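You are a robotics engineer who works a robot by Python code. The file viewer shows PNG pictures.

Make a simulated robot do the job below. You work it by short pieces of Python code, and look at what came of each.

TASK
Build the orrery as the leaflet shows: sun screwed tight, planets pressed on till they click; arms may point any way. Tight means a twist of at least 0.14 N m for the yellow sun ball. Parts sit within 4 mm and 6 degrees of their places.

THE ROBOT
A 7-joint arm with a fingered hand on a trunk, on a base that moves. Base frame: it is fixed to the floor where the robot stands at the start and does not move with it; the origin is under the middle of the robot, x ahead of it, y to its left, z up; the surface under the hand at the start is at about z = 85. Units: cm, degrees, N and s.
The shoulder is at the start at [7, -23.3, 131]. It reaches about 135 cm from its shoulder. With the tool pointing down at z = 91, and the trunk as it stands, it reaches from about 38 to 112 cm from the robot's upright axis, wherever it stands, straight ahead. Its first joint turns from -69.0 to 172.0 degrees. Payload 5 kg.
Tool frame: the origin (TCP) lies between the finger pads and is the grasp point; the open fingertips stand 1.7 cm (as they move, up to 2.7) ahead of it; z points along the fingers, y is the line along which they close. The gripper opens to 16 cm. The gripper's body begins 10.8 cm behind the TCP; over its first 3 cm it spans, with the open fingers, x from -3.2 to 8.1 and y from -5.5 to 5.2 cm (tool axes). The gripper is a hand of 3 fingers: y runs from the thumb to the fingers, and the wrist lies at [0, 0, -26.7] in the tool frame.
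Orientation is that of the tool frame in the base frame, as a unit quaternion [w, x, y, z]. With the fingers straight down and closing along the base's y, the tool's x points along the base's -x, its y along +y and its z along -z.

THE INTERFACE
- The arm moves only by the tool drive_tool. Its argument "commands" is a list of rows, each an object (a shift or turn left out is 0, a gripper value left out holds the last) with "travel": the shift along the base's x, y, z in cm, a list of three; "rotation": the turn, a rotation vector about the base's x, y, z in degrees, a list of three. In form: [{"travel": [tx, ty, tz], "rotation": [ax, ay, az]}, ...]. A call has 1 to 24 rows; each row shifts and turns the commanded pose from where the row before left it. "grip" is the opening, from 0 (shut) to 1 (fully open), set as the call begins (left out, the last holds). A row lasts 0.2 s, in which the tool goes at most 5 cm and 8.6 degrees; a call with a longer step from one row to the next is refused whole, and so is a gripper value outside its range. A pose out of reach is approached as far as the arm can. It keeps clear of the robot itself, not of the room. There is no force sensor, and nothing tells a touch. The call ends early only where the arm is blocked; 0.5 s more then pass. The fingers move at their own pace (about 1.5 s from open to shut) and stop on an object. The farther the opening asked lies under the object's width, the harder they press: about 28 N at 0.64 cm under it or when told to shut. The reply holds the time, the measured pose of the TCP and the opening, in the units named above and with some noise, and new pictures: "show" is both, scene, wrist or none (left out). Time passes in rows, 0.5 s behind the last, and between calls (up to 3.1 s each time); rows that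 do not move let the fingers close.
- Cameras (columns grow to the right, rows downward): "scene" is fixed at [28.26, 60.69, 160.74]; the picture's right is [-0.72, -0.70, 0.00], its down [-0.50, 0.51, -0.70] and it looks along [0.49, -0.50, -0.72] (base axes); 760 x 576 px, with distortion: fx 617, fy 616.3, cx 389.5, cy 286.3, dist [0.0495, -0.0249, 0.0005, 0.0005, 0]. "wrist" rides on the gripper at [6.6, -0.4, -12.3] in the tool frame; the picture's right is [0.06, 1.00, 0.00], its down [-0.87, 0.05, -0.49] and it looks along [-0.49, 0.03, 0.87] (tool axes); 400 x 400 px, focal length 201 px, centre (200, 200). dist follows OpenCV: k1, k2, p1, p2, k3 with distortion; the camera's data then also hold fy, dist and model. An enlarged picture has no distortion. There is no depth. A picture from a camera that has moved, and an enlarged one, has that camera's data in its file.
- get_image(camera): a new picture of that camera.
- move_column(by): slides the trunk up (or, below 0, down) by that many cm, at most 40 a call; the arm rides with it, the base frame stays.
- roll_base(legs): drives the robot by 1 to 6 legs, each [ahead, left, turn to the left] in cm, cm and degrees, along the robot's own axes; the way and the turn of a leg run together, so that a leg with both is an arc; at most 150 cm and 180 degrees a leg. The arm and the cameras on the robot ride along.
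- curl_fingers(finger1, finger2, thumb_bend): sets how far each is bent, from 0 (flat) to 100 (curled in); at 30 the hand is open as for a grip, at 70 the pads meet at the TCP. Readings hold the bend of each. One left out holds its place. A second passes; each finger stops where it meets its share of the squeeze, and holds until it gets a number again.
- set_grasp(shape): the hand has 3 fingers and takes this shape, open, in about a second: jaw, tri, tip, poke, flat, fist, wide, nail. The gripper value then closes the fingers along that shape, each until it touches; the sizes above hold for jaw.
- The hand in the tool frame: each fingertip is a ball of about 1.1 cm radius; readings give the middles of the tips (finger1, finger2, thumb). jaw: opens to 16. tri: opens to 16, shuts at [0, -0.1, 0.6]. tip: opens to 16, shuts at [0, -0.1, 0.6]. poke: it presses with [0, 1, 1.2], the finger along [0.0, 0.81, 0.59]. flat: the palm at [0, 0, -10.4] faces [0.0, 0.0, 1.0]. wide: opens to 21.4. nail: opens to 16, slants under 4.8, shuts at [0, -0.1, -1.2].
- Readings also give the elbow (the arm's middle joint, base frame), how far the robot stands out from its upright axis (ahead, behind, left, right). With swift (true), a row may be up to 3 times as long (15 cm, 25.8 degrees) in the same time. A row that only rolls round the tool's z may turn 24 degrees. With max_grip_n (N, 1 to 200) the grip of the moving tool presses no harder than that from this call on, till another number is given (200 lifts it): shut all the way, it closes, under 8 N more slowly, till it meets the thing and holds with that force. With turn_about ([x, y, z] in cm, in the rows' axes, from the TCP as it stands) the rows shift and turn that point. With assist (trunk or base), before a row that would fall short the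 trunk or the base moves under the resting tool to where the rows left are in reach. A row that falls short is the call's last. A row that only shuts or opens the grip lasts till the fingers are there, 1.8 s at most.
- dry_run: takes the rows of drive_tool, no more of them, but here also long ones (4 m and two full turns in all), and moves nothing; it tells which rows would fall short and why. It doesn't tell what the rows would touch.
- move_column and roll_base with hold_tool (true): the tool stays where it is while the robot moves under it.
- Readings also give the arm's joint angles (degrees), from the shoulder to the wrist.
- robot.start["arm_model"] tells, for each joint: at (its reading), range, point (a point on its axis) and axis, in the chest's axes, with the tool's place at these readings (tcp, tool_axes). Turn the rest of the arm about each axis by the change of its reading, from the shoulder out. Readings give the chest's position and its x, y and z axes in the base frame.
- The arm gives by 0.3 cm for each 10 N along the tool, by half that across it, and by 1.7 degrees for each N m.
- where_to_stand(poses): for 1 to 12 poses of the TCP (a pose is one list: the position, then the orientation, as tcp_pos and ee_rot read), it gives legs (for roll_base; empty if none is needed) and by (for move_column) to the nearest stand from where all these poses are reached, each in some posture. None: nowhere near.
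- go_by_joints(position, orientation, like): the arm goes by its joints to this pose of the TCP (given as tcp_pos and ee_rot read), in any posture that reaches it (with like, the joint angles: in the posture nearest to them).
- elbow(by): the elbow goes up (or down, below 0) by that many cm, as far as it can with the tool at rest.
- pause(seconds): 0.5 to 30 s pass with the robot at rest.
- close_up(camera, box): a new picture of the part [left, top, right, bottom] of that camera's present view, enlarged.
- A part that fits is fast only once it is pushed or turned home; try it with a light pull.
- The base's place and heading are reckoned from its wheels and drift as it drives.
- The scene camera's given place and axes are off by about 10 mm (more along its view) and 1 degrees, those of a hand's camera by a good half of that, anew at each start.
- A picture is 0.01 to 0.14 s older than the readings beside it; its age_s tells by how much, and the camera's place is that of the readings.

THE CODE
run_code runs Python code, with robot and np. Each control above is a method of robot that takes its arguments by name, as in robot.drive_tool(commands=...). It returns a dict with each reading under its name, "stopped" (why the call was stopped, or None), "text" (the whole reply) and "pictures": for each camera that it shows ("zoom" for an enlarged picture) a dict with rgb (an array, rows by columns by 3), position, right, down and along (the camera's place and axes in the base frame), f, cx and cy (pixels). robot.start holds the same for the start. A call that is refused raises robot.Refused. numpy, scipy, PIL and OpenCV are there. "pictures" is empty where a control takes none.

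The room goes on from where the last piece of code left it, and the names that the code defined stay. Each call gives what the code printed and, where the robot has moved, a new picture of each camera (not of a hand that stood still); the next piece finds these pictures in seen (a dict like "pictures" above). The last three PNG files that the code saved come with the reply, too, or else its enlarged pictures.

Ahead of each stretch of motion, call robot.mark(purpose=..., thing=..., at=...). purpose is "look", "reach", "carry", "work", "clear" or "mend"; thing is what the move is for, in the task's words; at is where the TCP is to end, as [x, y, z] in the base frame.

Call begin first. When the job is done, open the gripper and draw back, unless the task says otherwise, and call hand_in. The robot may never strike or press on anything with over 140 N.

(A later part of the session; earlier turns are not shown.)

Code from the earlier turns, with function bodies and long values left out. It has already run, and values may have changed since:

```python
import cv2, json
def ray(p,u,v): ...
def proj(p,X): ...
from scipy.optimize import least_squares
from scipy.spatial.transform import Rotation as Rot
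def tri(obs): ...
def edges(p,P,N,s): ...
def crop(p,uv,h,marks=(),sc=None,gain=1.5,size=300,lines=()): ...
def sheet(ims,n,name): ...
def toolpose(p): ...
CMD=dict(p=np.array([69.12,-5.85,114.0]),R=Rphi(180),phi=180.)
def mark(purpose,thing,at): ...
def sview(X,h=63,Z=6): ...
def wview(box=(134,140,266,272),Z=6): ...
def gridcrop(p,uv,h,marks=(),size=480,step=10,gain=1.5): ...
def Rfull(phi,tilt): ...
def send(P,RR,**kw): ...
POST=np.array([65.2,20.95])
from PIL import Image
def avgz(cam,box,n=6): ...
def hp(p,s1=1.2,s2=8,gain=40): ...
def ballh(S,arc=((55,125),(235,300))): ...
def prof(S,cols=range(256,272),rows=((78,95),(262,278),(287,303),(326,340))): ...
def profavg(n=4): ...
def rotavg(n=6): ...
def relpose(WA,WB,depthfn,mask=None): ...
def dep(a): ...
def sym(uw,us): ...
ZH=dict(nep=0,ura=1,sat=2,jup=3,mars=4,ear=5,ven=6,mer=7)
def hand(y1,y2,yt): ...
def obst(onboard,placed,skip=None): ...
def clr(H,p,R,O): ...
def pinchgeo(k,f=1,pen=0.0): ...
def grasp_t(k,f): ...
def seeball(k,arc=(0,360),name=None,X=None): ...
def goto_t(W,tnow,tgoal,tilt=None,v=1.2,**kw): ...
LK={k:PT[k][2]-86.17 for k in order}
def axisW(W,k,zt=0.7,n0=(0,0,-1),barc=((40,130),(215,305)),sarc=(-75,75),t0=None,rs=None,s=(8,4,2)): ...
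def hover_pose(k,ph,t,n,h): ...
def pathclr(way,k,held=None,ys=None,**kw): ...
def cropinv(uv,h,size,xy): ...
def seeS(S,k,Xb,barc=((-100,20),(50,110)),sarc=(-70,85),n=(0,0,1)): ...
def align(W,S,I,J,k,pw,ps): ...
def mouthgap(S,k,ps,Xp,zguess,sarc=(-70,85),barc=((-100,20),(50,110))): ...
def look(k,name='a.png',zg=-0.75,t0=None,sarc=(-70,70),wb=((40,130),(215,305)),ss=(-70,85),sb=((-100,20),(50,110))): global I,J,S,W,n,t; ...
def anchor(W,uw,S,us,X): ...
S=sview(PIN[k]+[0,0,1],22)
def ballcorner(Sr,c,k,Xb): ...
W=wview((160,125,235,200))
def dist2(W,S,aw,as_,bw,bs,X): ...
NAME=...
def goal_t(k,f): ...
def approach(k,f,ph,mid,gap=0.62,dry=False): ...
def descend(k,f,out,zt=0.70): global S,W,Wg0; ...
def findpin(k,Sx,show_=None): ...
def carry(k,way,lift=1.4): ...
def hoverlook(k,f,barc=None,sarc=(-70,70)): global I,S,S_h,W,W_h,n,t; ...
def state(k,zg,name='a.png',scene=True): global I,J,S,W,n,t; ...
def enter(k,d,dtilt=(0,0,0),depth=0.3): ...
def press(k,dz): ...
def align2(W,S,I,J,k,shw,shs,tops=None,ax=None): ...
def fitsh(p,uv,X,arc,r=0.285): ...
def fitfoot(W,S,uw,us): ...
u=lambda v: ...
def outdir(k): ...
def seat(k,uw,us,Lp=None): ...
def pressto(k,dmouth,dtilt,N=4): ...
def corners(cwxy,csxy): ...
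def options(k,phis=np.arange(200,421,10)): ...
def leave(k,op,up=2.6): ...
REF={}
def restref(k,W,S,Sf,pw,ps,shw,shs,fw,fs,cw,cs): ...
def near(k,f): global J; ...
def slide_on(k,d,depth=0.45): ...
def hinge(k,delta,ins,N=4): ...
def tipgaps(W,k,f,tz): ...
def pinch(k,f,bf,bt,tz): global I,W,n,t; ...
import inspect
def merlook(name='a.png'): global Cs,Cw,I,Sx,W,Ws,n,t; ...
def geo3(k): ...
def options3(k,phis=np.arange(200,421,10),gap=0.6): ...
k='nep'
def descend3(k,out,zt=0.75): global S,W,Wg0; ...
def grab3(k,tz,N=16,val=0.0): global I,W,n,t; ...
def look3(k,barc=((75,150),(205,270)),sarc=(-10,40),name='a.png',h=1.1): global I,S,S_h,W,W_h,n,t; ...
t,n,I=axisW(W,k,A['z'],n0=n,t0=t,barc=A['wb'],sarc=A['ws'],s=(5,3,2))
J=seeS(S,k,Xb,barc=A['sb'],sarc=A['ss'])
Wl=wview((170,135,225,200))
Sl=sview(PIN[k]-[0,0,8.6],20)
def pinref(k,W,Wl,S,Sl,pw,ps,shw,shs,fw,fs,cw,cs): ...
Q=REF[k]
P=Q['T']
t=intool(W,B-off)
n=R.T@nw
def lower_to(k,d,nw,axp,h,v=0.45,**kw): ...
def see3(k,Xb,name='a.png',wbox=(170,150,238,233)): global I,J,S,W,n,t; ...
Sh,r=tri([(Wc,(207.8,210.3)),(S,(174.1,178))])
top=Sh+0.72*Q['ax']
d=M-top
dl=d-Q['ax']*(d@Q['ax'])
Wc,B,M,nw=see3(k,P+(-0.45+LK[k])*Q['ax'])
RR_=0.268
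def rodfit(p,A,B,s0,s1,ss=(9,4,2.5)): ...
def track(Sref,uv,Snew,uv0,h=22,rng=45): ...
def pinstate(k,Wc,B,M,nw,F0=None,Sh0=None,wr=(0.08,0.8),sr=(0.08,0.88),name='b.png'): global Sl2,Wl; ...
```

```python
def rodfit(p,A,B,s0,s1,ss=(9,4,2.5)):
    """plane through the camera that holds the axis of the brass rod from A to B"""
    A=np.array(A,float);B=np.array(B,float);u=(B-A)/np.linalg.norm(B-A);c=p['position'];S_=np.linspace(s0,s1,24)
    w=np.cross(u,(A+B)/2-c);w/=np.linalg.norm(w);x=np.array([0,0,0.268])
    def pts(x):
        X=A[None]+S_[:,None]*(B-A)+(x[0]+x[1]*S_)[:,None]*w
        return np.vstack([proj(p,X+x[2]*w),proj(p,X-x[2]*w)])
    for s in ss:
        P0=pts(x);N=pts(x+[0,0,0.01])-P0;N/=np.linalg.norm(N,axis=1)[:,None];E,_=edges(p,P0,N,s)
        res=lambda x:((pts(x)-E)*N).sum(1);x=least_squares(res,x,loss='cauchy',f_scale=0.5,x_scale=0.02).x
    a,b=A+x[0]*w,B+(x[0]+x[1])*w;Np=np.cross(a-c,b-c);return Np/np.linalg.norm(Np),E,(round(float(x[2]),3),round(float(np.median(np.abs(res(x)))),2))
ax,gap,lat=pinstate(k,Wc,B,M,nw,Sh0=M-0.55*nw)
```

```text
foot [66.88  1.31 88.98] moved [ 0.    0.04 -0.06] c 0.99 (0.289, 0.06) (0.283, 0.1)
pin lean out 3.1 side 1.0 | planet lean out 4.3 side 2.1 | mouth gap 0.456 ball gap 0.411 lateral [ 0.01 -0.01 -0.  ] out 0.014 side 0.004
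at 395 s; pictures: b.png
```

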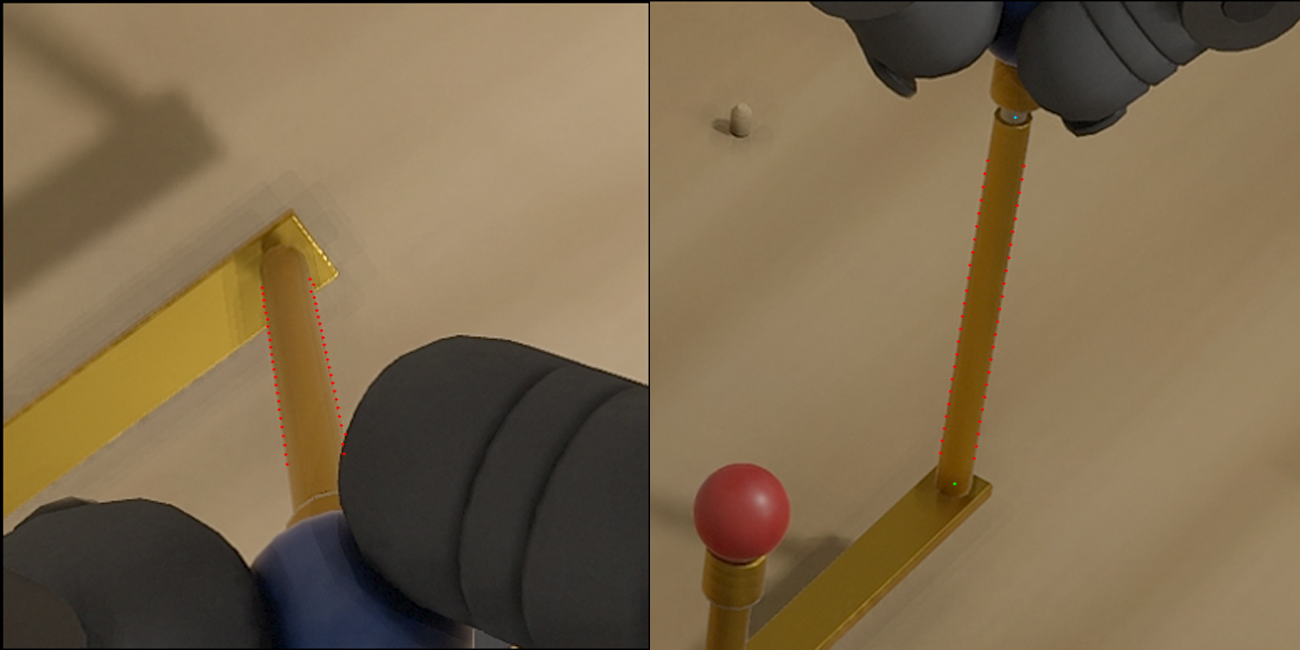

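```python
def follow(k,pre,delta,ins,dtilt_out=None,side=0.0,dtilt_side=0.0,N=3,extra_out=0.0):
    """slide pre along the pin, then ride the arm's dip of delta degrees while going ins deeper"""
    F,Sh=REF[k]['now'];ax=(Sh-F)/np.linalg.norm(Sh-F);e=F[:2]-POST;eo=np.r_[e/np.linalg.norm(e),0];et=np.cross([0,0,1.],eo)
    Hb=np.r_[POST,89.65+0.9*ZH[k]];ph=CMD['phi'];tm=t-LK[k]*n;m0=CMD['p']+CMD['R']@tm;t0=np.array(CMD['tilt']);Pp=[];RR=[]
    do=delta if dtilt_out is None else dtilt_out;dt=et*do-eo*dtilt_side
    if abs(pre)>0.01: Pp.append(CMD['p']-pre*ax);RR.append(CMD['R'])
    for s in np.arange(1,N+1)/N:
        Q_=Rot.from_rotvec(np.radians(et*delta*s)).as_matrix();m=m0+(Q_@(Sh-Hb)-(Sh-Hb))-(pre+ins*s)*(Q_@ax)+s*(side*et+extra_out*eo)
        Rn=Rfull(ph,t0+dt*s);Pp.append(m-Rn@tm);RR.append(Rn)
    print('mouth by',(m-m0).round(2),'tilt by',dt.round(1));r=send(Pp,RR);CMD['tilt']=t0+dt
    Q_=Rot.from_rotvec(np.radians(et*delta)).as_matrix();REF[k]['now']=(Hb+Q_@(F-Hb),Hb+Q_@(Sh-Hb));return m-m0
def check(k,dm,gap0=0.25):
    global Wc,B,M,nw,ax,gap,lat
    Wc,B,M,nw=see3(k,B+dm,name='c.png');ax,gap,lat=pinstate(k,Wc,B,M,nw,Sh0=M-gap0*nw)
    a=np.array(Image.open('c.png').convert('RGB'));b=np.array(Image.open('b.png').convert('RGB'));So=sview(np.r_[POST,90.5],75)
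    ims=[cv2.resize(x,(490,490),interpolation=cv2.INTER_AREA) for x in(a[:700,:700],a[:700,700:],a[700:,700:],b[:,:650],b[:,650:])]+[crop(So,(450,340),340,size=490)]
    sheet(ims,3,'a.png');import os;os.remove('b.png');os.remove('c.png')
p_in=CMD['p'].copy();tl_in=CMD['tilt'].copy()
dm=follow(k,0.2,1.2,0.12,dtilt_out=0.4,dtilt_side=-0.5);check(k,dm)
```

```text
mouth by [ 0.   -0.12 -0.74] tilt by [ 0.4 -0.5  0. ]
t 395.8 tcp [67.67, 0.6, 98.72] err [0.17 0.18 0.21] rot [-0.16  0.38 -0.44] w 0.46 tips [[1.52, 1.3, 0.64], [-1.51, 0.81, 0.53], [-0.01, -1.27, 0.43]] j [149.9, 26.8, -128.4, 109.6, -67.5, 47.3, -58.9] 
in tool [0.11 0.51 0.78] [ 0.09  0.06 -0.99] errs 0.57 0.32 0.3 0.28 r px 73.0
ball [67.19  0.64 98.14] mouth [67.12  0.8  96.49] [0.004, 0.004] len 1.663 axis [ 0.04 -0.1   0.99]
foot [66.92  1.41 88.66] moved [ 0.04  0.14 -0.38] c 0.98 (0.287, 0.16) (0.283, 0.11)
pin lean out 4.6 side 0.9 | planet lean out 5.8 side 1.9 | mouth gap 0.061 ball gap 0.003 lateral [0.02 0.01 0.  ] out -0.005 side 0.016
at 396 s; pictures: scene, wrist, a.png
```

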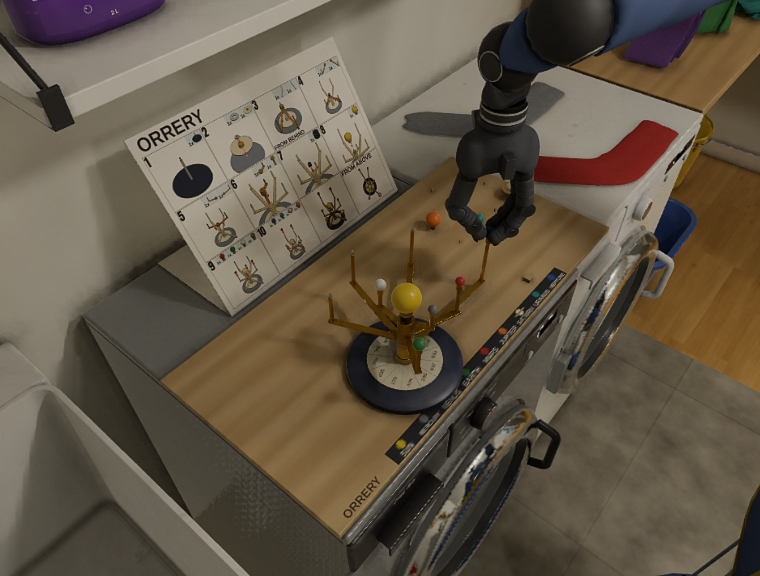

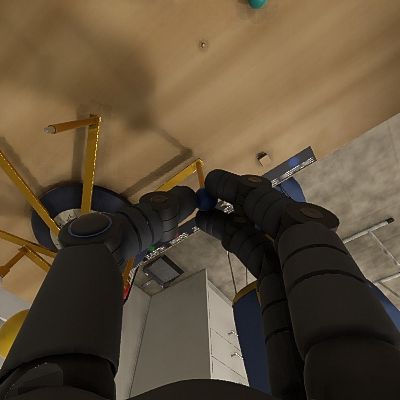

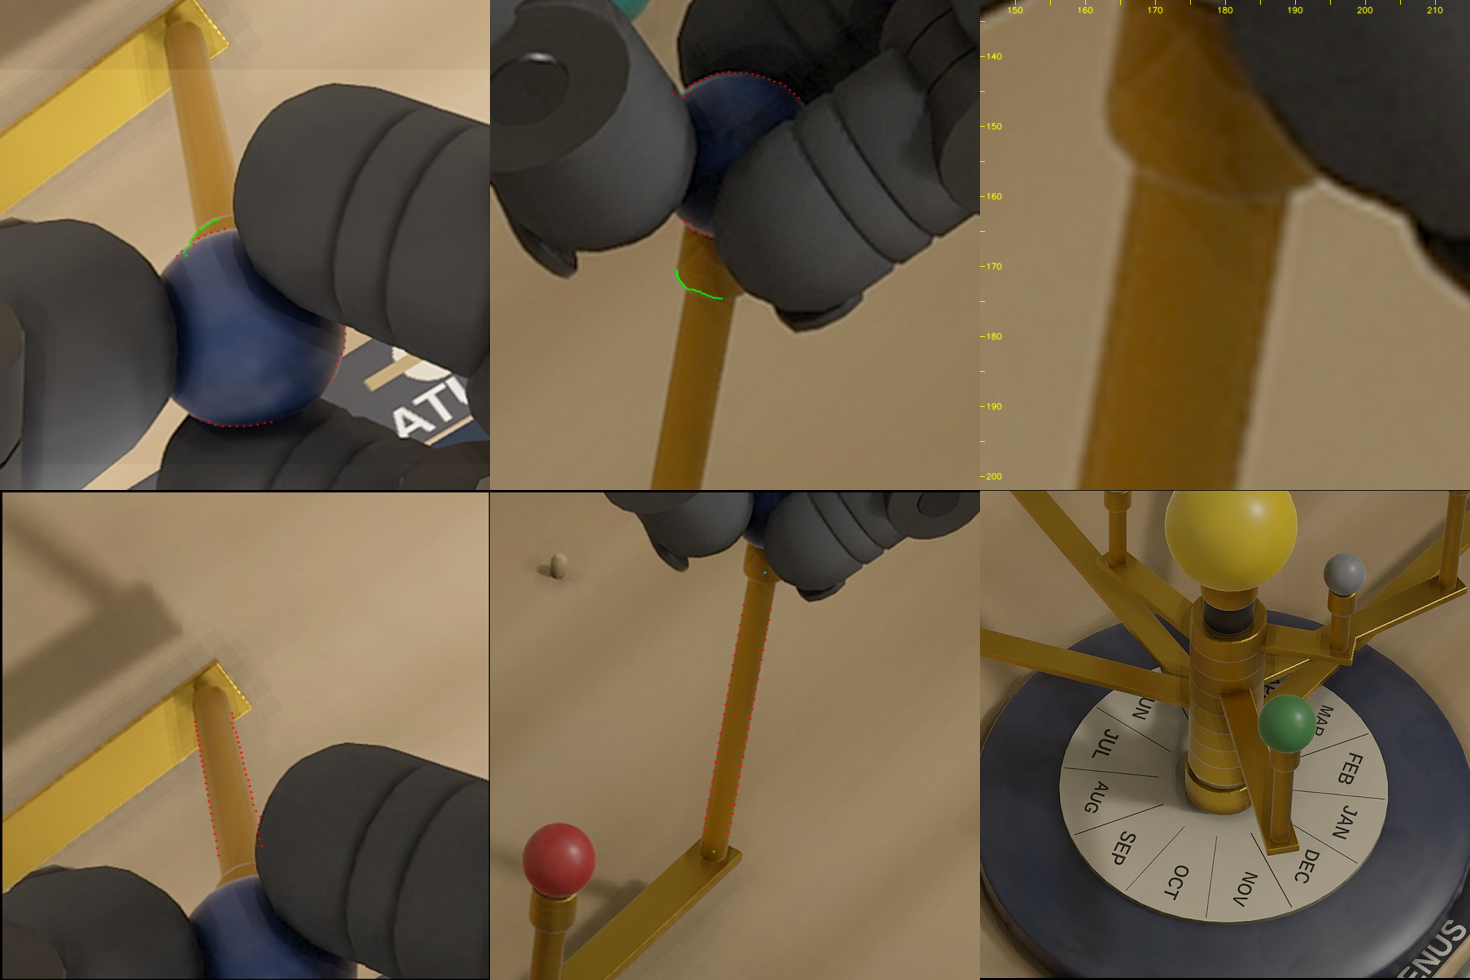

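```python
dm=follow(k,0,0.9,0.1,dtilt_out=0.5,N=2);check(k,dm,0.03)
```

```text
mouth by [ 0.01 -0.09 -0.42] tilt by [ 0.5  0.  -0. ]
t 396.7 tcp [67.55, 0.5, 98.28] err [0.04 0.2  0.19] rot [-0.29  0.35 -0.29] w 0.49 tips [[1.47, 1.54, 0.58], [-1.42, 0.98, 0.47], [0.09, -1.18, 0.3]] j [149.6, 27.3, -128.2, 110.0, -67.2, 46.9, -58.5] 
in tool [0.1  0.55 0.78] [ 0.1   0.08 -0.99] errs 0.45 0.37 0.2 0.38 r px 73.2
ball [67.2   0.51 97.76] mouth [67.12  0.72 96.12] [0.01, 0.01] len 1.655 axis [ 0.05 -0.13  0.99]
foot [66.92  1.41 88.3 ] moved [ 0.04  0.14 -0.74] c 0.98 (0.282, 0.15) (0.282, 0.09)
pin lean out 5.4 side 0.8 | planet lean out 7.5 side 2.0 | mouth gap 0.064 ball gap -0.003 lateral [0.02 0.03 0.  ] out -0.028 side 0.021
at 397 s; pictures: scene, wrist, a.png
```

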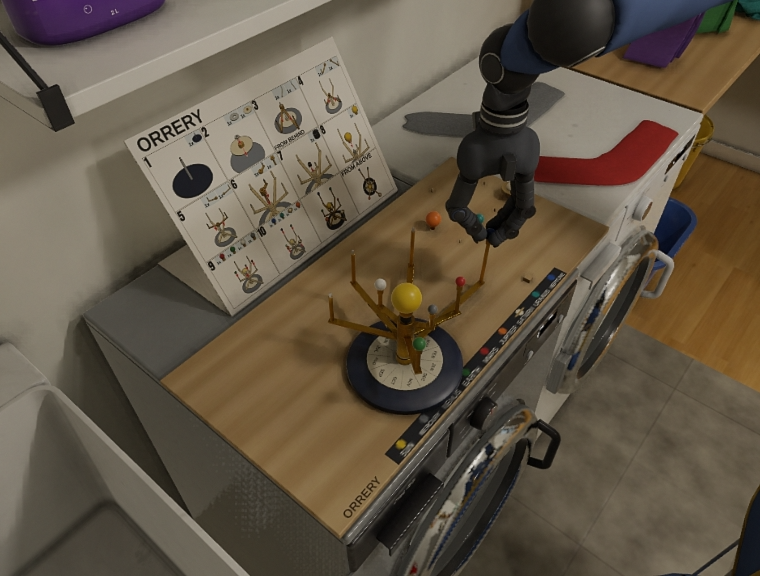

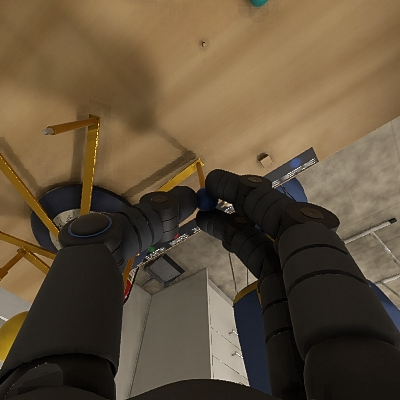

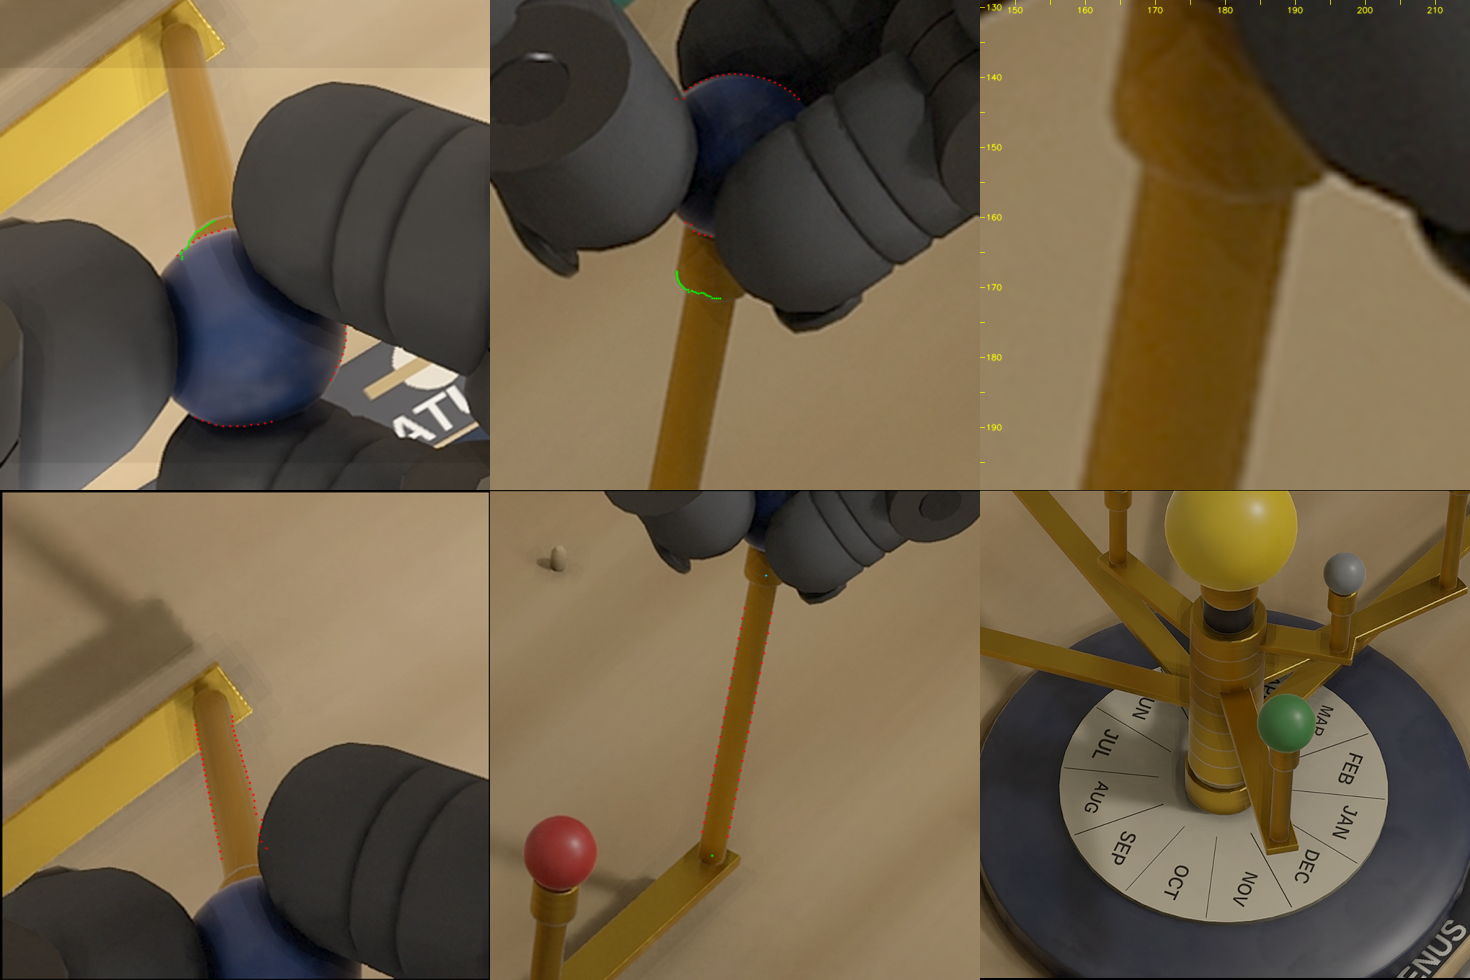

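```python
mark('work',NAME[k],CMD['p']+[0,0.3,1.3])
dm=follow(k,0,-2.3,-0.15,dtilt_out=-2.3,N=3)
dm=dm+follow(k,0,-0.25,-0.35,N=2);check(k,dm,0.1)
```

```text
mouth by [-0.02  0.26  0.96] tilt by [-2.3 -0.2  0. ]
t 397.7 tcp [67.61, 0.92, 99.11] err [0.13 0.25 0.07] rot [-0.21  0.38 -0.45] w 0.47 tips [[1.47, 1.54, 0.58], [-1.42, 0.98, 0.47], [0.09, -1.18, 0.3]] j [150.3, 25.0, -128.6, 108.7, -68.9, 48.1, -59.8] 
mouth by [0.   0.01 0.44] tilt by [-0.2 -0.   0. ]
t 398.5 tcp [67.55, 0.95, 99.59] err [0.07 0.26 0.11] rot [ 0.04  0.4  -0.45] w 0.47 tips [[1.44, 1.29, 0.56], [-1.42, 0.98, 0.47], [0.09, -1.18, 0.3]] j [150.5, 24.9, -128.5, 108.5, -69.1, 48.4, -59.9] 
in tool [0.1  0.52 0.78] [ 0.07  0.06 -1.  ] errs 0.54 0.29 0.14 0.23 r px 72.9
ball [67.09  0.94 98.95] mouth [67.06  1.03 97.3 ] [0.002, 0.002] len 1.656 axis [ 0.02 -0.06  1.  ]
foot [67.03  1.29 89.47] moved [0.15 0.02 0.43] c 0.99 (0.29, 0.12) (0.283, 0.07)
pin lean out 2.0 side -0.2 | planet lean out 3.3 side 0.7 | mouth gap 0.038 ball gap -0.026 lateral [0.02 0.02 0.  ] out -0.017 side 0.025
at 399 s; pictures: scene, wrist, a.png
```

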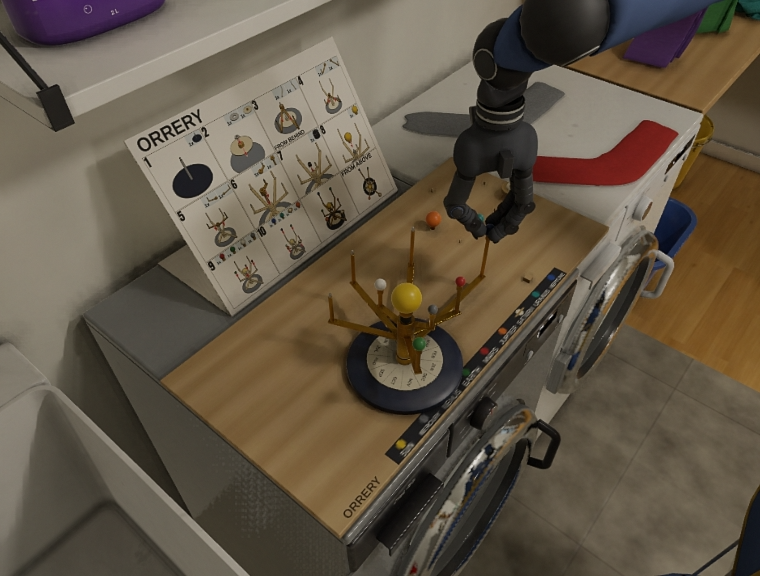

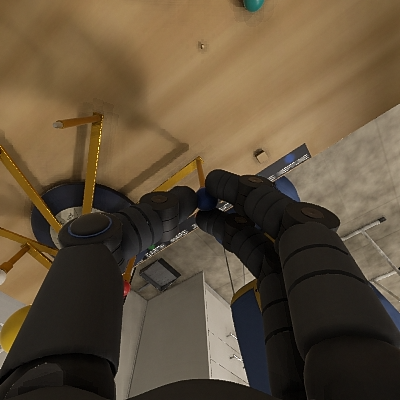

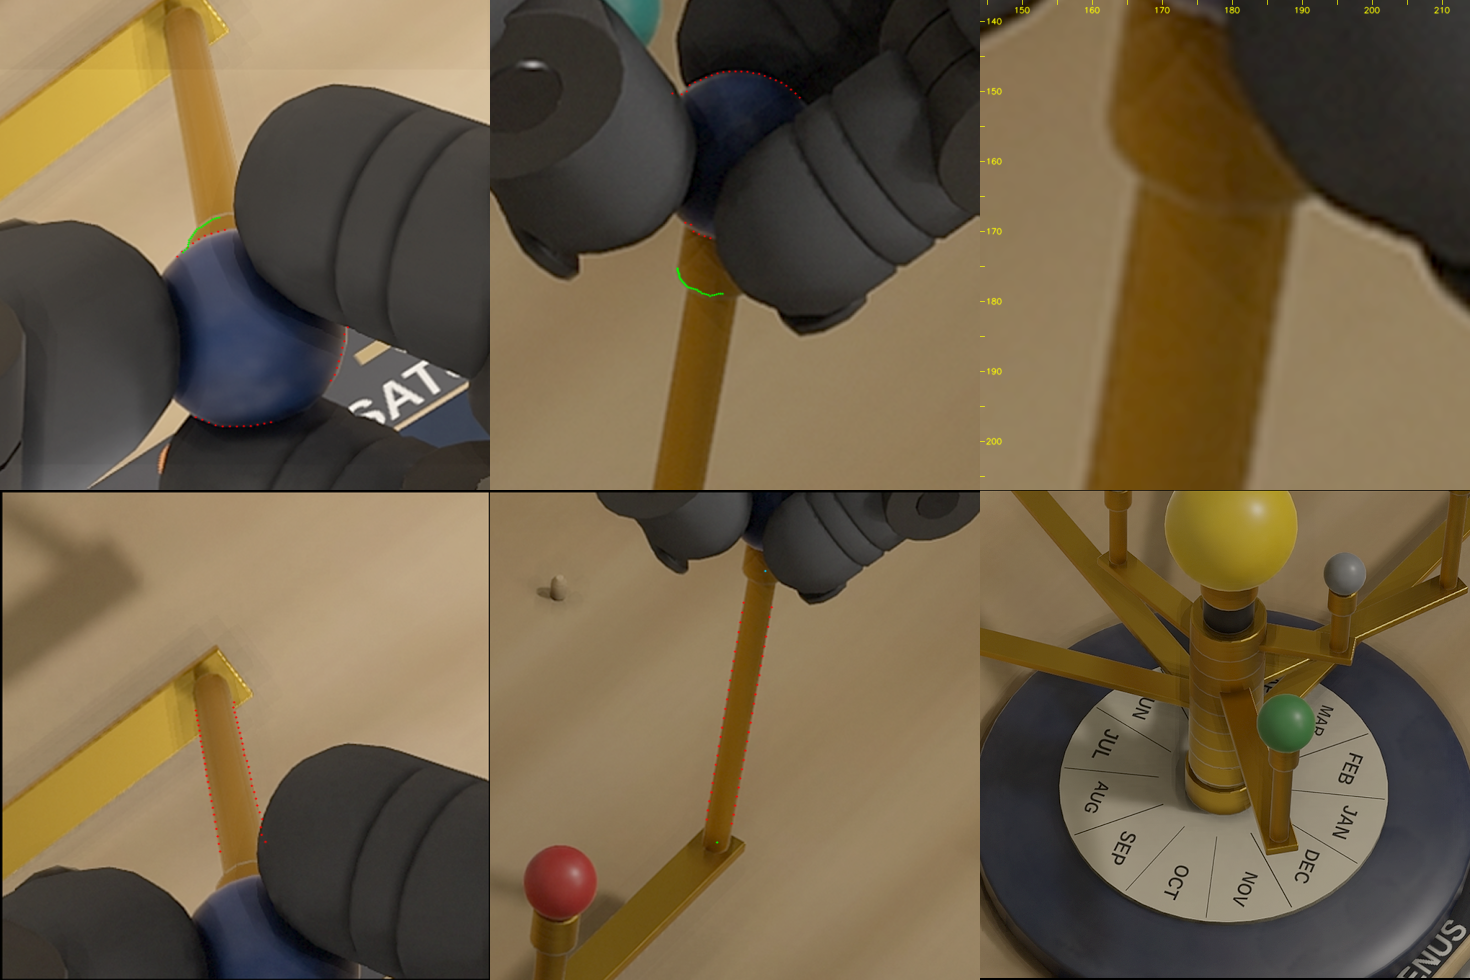

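```python
dm=follow(k,0,0,-0.32,N=2,extra_out=0.02);check(k,dm,0.05)
```

```text
mouth by [ 0.   -0.03  0.32] tilt by [ 0.  0. -0.]
t 399.5 tcp [67.6, 0.76, 99.97] err [0.12 0.1  0.17] rot [ 0.04  0.4  -0.45] w 0.47 tips [[1.44, 1.29, 0.56], [-1.43, 0.82, 0.52], [0.0, -1.3, 0.39]] j [151.2, 24.6, -129.3, 108.3, -68.7, 49.1, -60.2] 
in tool [0.1  0.49 0.78] [ 0.05  0.05 -1.  ] errs 0.7 0.19 0.23 0.08 r px 73.2
ball [67.11  0.78 99.41] mouth [67.07  0.84 97.73] [0.005, 0.005] len 1.689 axis [ 0.02 -0.04  1.  ]
foot [67.04  1.32 88.9 ] moved [ 0.15  0.05 -0.14] c 0.99 (0.281, 0.15) (0.283, 0.09)
pin lean out 3.4 side 0.5 | planet lean out 2.4 side 1.1 | mouth gap 1.047 ball gap 1.016 lateral [-0.09  0.04  0.  ] out -0.047 side -0.089
at 400 s; pictures: scene, wrist, a.png
```

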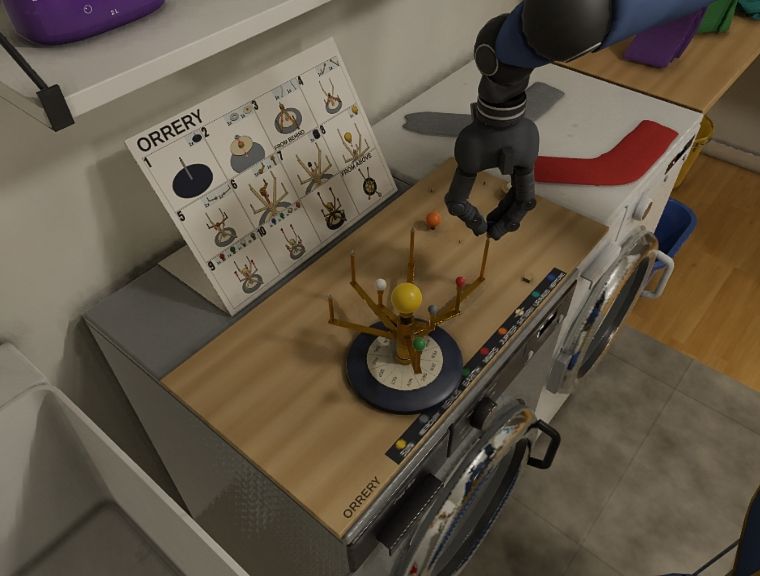

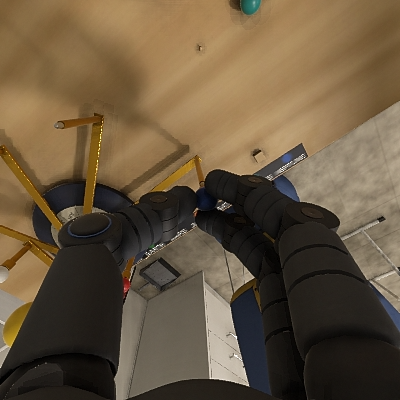

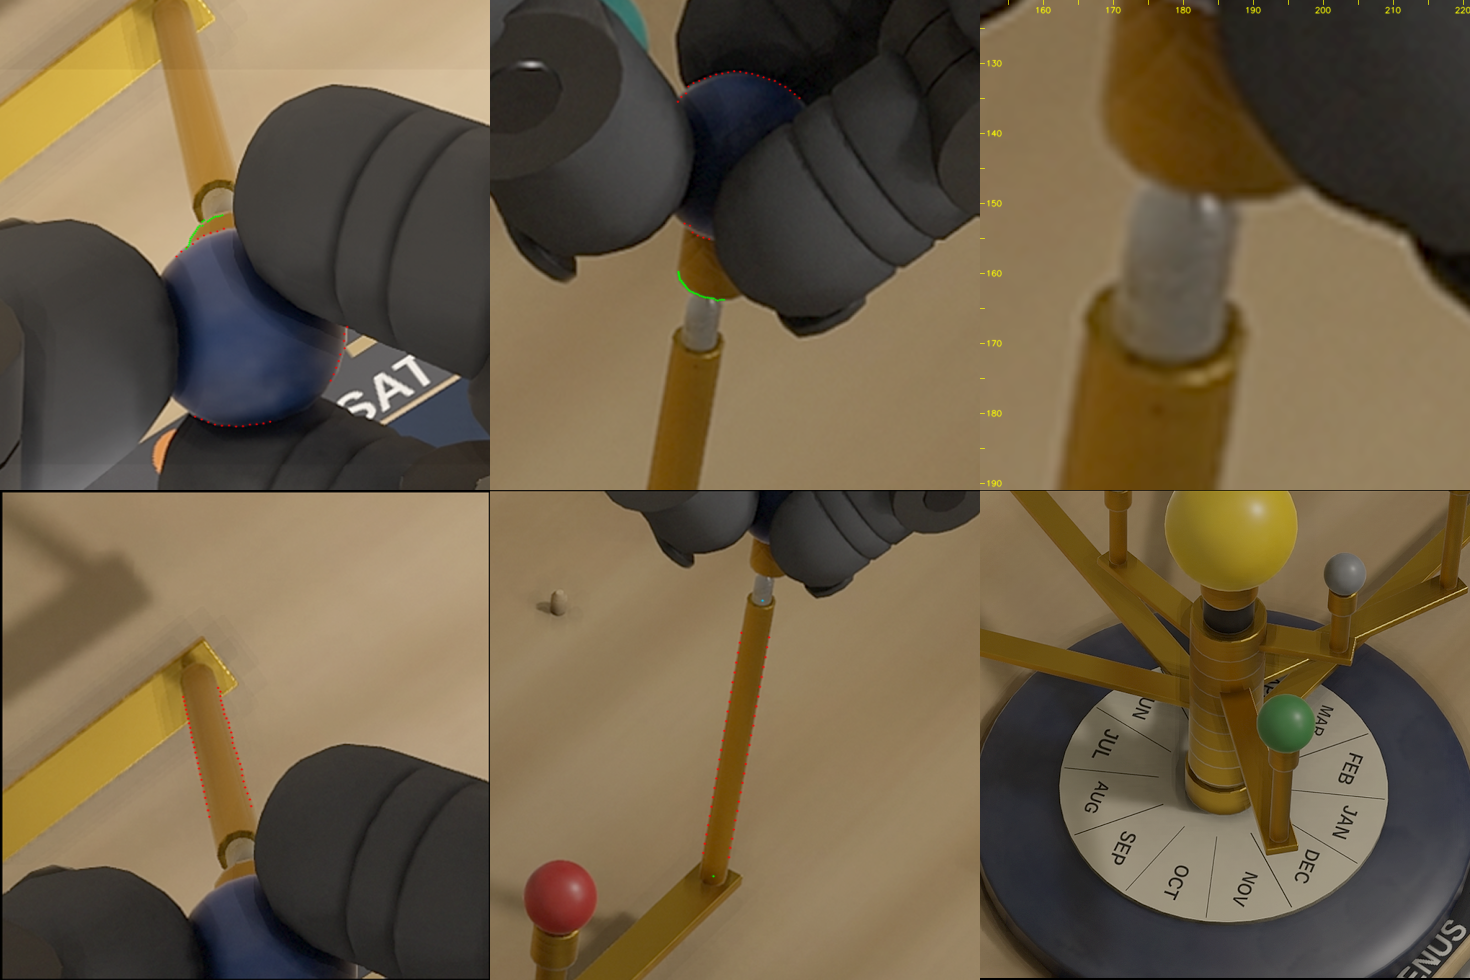

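```python
mark('mend',NAME[k],CMD['p']+[0.09,-0.04,-1.1])
F,Sh=REF[k]['now'];ph=CMD['phi'];tm=t-LK[k]*n;m0=CMD['p']+CMD['R']@tm;eo=outdir(k);et=np.cross([0,0,1.],eo)
tl=CMD['tilt']+et*1.0+eo*0.4;Rn=Rfull(ph,tl);m1=m0-lat
send([m0+[0,0,0.35]-CMD['R']@tm,m1+0.55*ax-Rn@tm,m1+0.25*ax-Rn@tm,m1-0.08*ax-Rn@tm],[CMD['R'],Rn,Rn,Rn]);CMD['tilt']=tl
check(k,-lat-0.05*ax,1.0)
```

```text
t 400.8 tcp [67.56, 0.72, 99.81] err [-0.    0.14  0.09] rot [-0.25 -0.   -0.44] w 0.47 tips [[1.44, 1.29, 0.56], [-1.43, 0.82, 0.52], [0.0, -1.3, 0.39]] j [151.1, 25.4, -128.9, 108.9, -68.2, 48.1, -59.5] 
in tool [0.1  0.49 0.78] [-0.    0.02 -1.  ] errs 0.7 0.53 0.18 0.08 r px 73.2
ball [67.2   0.82 99.28] mouth [67.22  0.83 97.55] [0.012, 0.012] len 1.728 axis [-0.01 -0.01  1.  ]
foot [66.99  1.38 88.97] moved [ 0.11  0.12 -0.07] c 0.99 (0.285, 0.16) (0.282, 0.09)
pin lean out 3.5 side 0.6 | planet lean out 0.3 side -0.8 | mouth gap 0.808 ball gap 0.812 lateral [ 0.09 -0.05 -0.  ] out 0.054 side 0.086
at 401 s; pictures: scene, wrist, a.png
```

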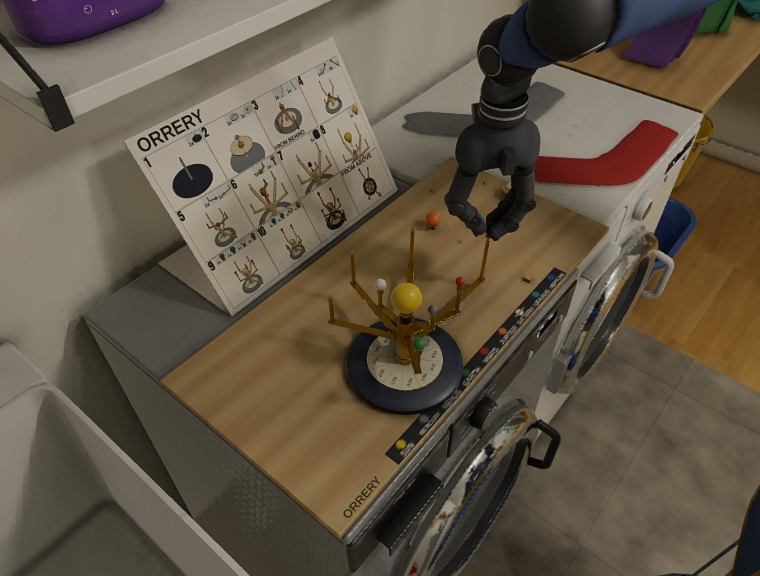

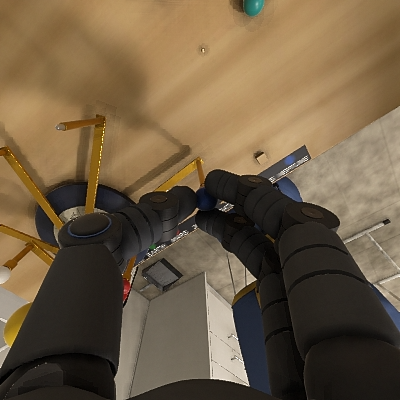

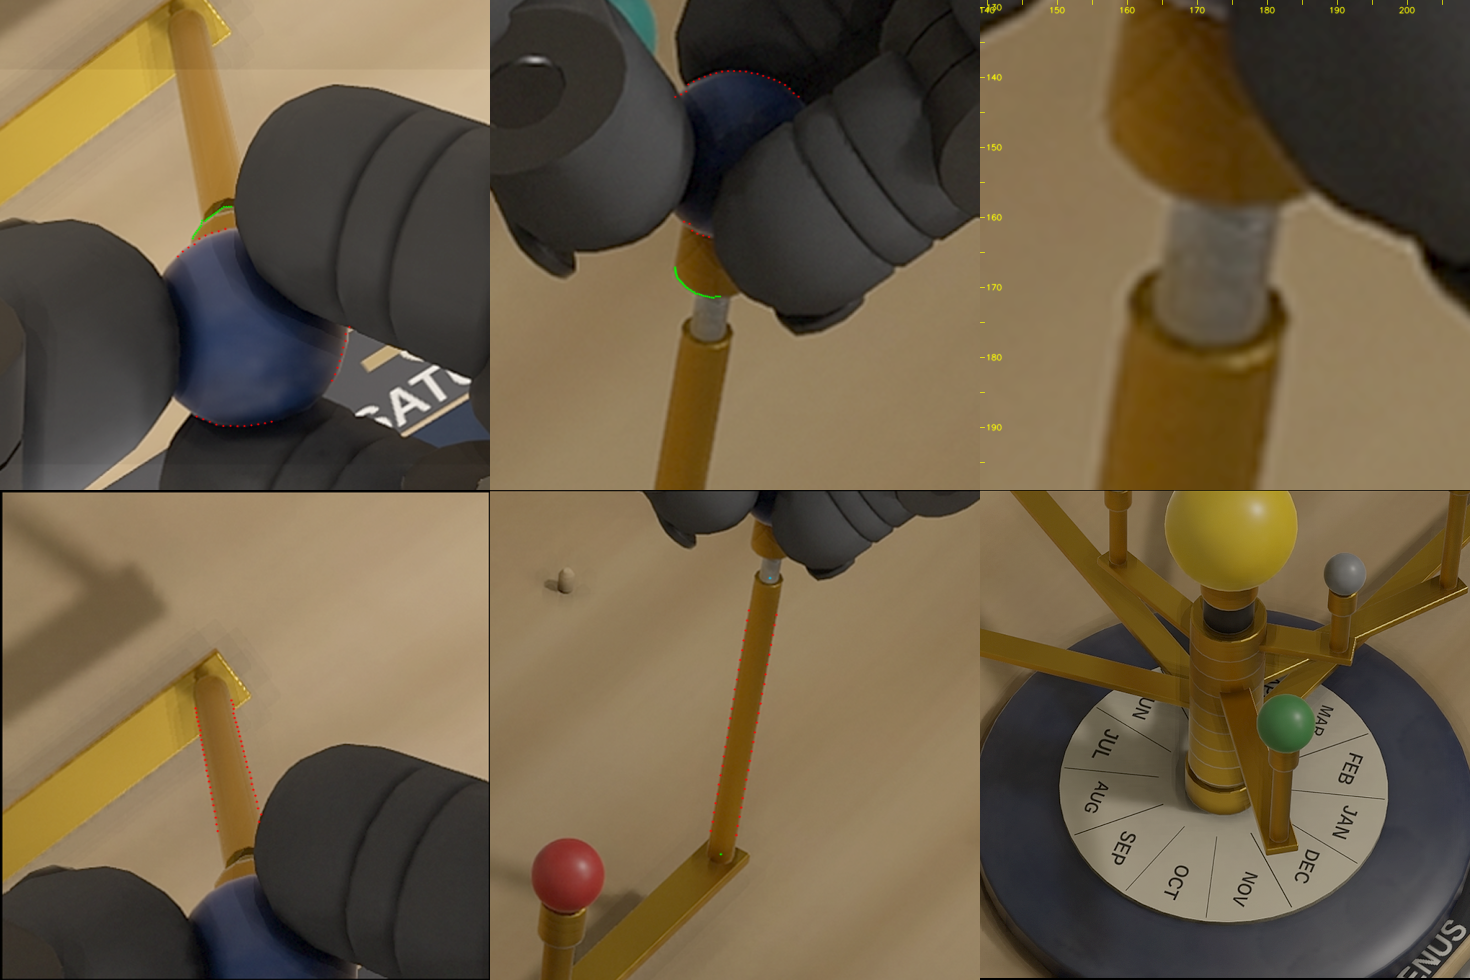

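```python
n=np.array([0.05,0.045,-1]);n/=np.linalg.norm(n);o,R=toolpose(W);uvm=proj(W,o+R@(t-LK[k]*n))[0]
M,r=tri([(Wc,uvm),(S,J['uvm'])]);nw=(B-M)/np.linalg.norm(B-M);print(M,r,np.linalg.norm(B-M),nw,R@n)
ax,gap,lat=pinstate(k,Wc,B,M,nw,Sh0=M-0.85*nw)
sheet([gridcrop(W,uvm+[0,-20],45,[uvm,proj(Wc,REF[k]['now'][1])],size=600,step=5),gridcrop(S,J['uvm']+[0,15],35,[J['uvm'],proj(S,REF[k]['now'][1])],size=600,step=5)],2,'b.png')
```

```text
[67.19  0.89 97.61] [0.003, 0.003] 1.6703013125672523 [ 0.01 -0.04  1.  ] [ 0.02 -0.05  1.  ]
foot [66.99  1.39 88.98] moved [ 0.11  0.12 -0.06] c 0.99 (0.285, 0.14) (0.282, 0.09)
pin lean out 3.5 side 0.6 | planet lean out 2.6 side 0.1 | mouth gap 0.862 ball gap 0.812 lateral [0.06 0.02 0.  ] out -0.018 side 0.060
at 401 s; pictures: b.png
```

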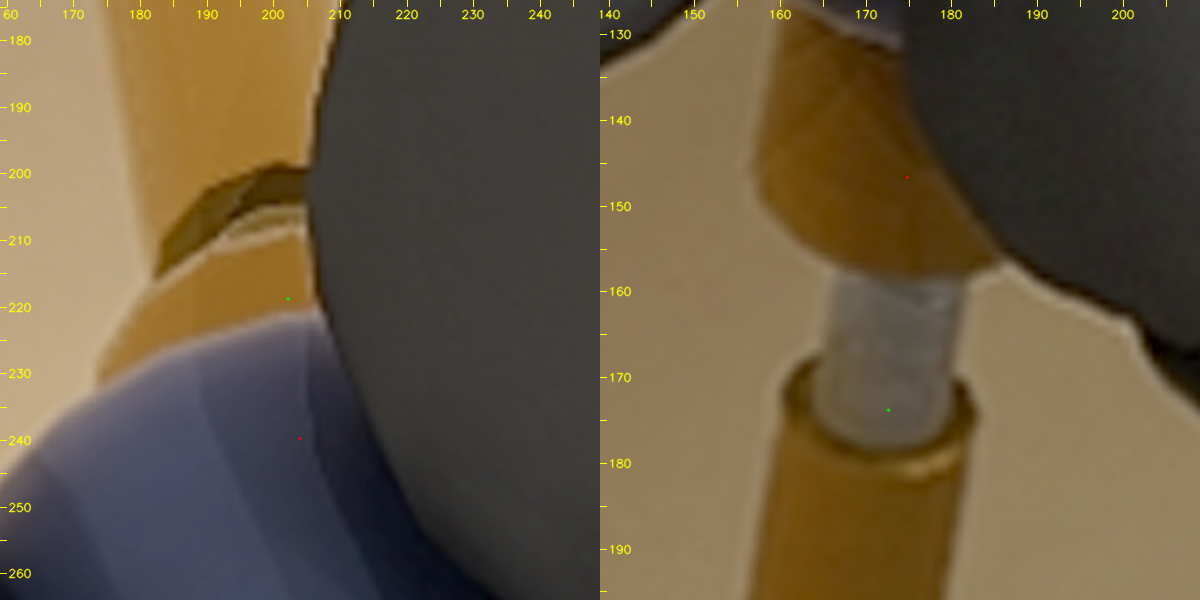

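```python
src=inspect.getsource(see3).replace("sarc=A['ws'],s=(5,3,2))","sarc=A['ws'],s=(2.5,2,1.5))");exec(src)
LK[k]=1.70
p=CMD['p']-0.9*lat;mark('work',NAME[k],p-1.5*ax)
send([p-0.04*ax,p-0.2*ax,p-0.42*ax],[CMD['R']]*3);check(k,-0.9*lat-0.42*ax,0.45)
```

```text
t 401.6 tcp [67.48, 0.83, 99.33] err [-0.02  0.24  0.03] rot [-0.36  0.03 -0.44] w 0.47 tips [[1.44, 1.29, 0.56], [-1.43, 0.82, 0.52], [0.0, -1.3, 0.39]] j [150.8, 25.5, -128.8, 109.2, -68.1, 47.7, -59.2] 
in tool [0.1  0.49 0.78] [ 0.05  0.06 -1.  ] errs 0.75 0.26 0.16 0.1 r px 73.1
ball [67.15  0.8  98.88] mouth [67.13  0.9  97.21] [0.003, 0.003] len 1.673 axis [ 0.01 -0.06  1.  ]
foot [67.    1.37 88.94] moved [ 0.12  0.11 -0.1 ] c 0.99 (0.287, 0.14) (0.283, 0.09)
pin lean out 3.5 side 0.3 | planet lean out 3.2 side 0.4 | mouth gap 0.493 ball gap 0.466 lateral [0.03 0.03 0.  ] out -0.025 side 0.035
at 402 s; pictures: scene, wrist, a.png
```

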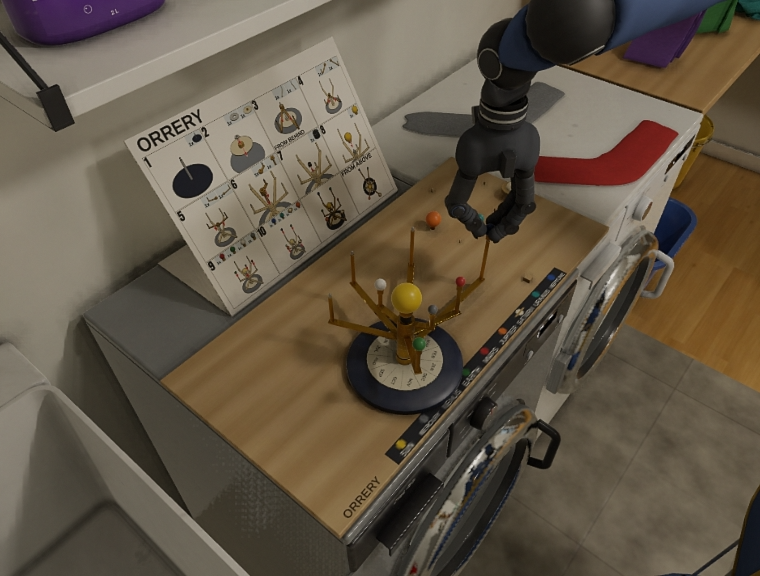

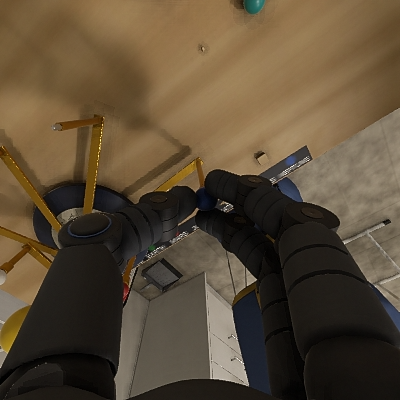

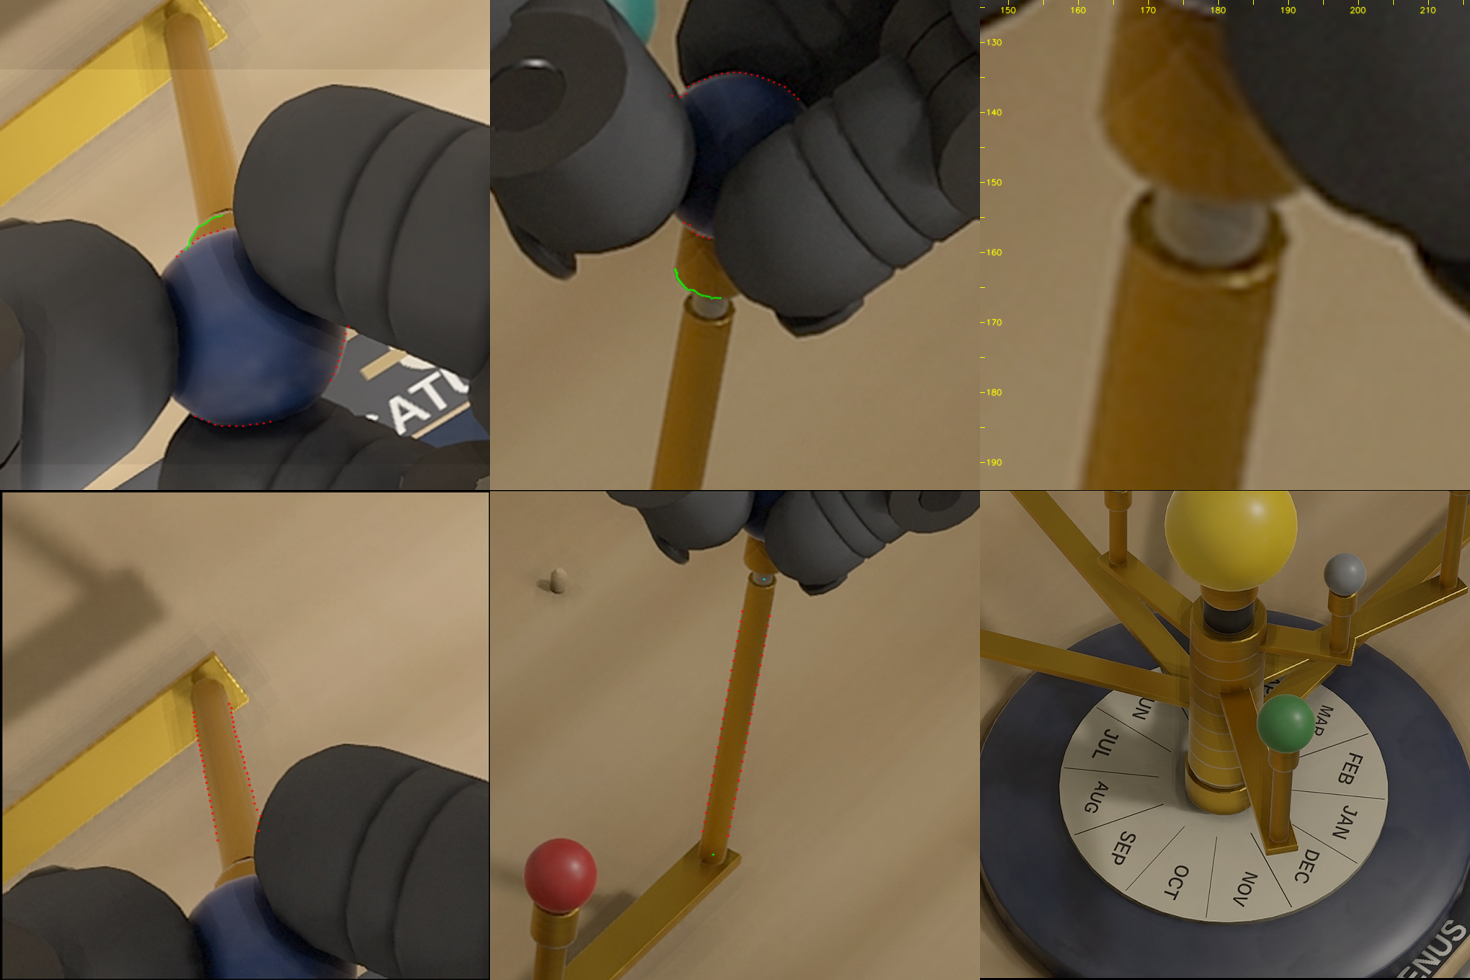

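```python
p_in=CMD['p'].copy();tl_in=CMD['tilt'].copy();print(I['uv'])
dm=follow(k,0.2,0.0,0.2,N=2,extra_out=0.025,side=-0.02);check(k,dm,0.15);print(I['uv'])
```

```text
[214.13 293.17]
mouth by [-0.02 -0.   -0.4 ] tilt by [ 0.  0. -0.]
t 402.7 tcp [67.56, 0.71, 99.07] err [0.08 0.12 0.17] rot [-0.22  0.11 -0.44] w 0.47 tips [[1.44, 1.29, 0.56], [-1.43, 0.82, 0.52], [0.0, -1.3, 0.39]] j [150.6, 25.7, -128.7, 109.5, -67.9, 47.4, -58.9] 
in tool [0.11 0.5  0.78] [ 0.05  0.06 -1.  ] errs 0.56 0.26 0.09 0.14 r px 73.2
ball [67.17  0.79 98.52] mouth [67.15  0.89 96.85] [0.005, 0.005] len 1.677 axis [ 0.01 -0.06  1.  ]
foot [67.01  1.4  88.93] moved [ 0.12  0.14 -0.11] c 0.99 (0.286, 0.15) (0.283, 0.08)
pin lean out 3.8 side 0.7 | planet lean out 3.5 side 0.3 | mouth gap 0.150 ball gap 0.127 lateral [ 0. -0. -0.] out 0.003 side 0.003
[214.94 292.99]
at 403 s; pictures: scene, wrist, a.png
```

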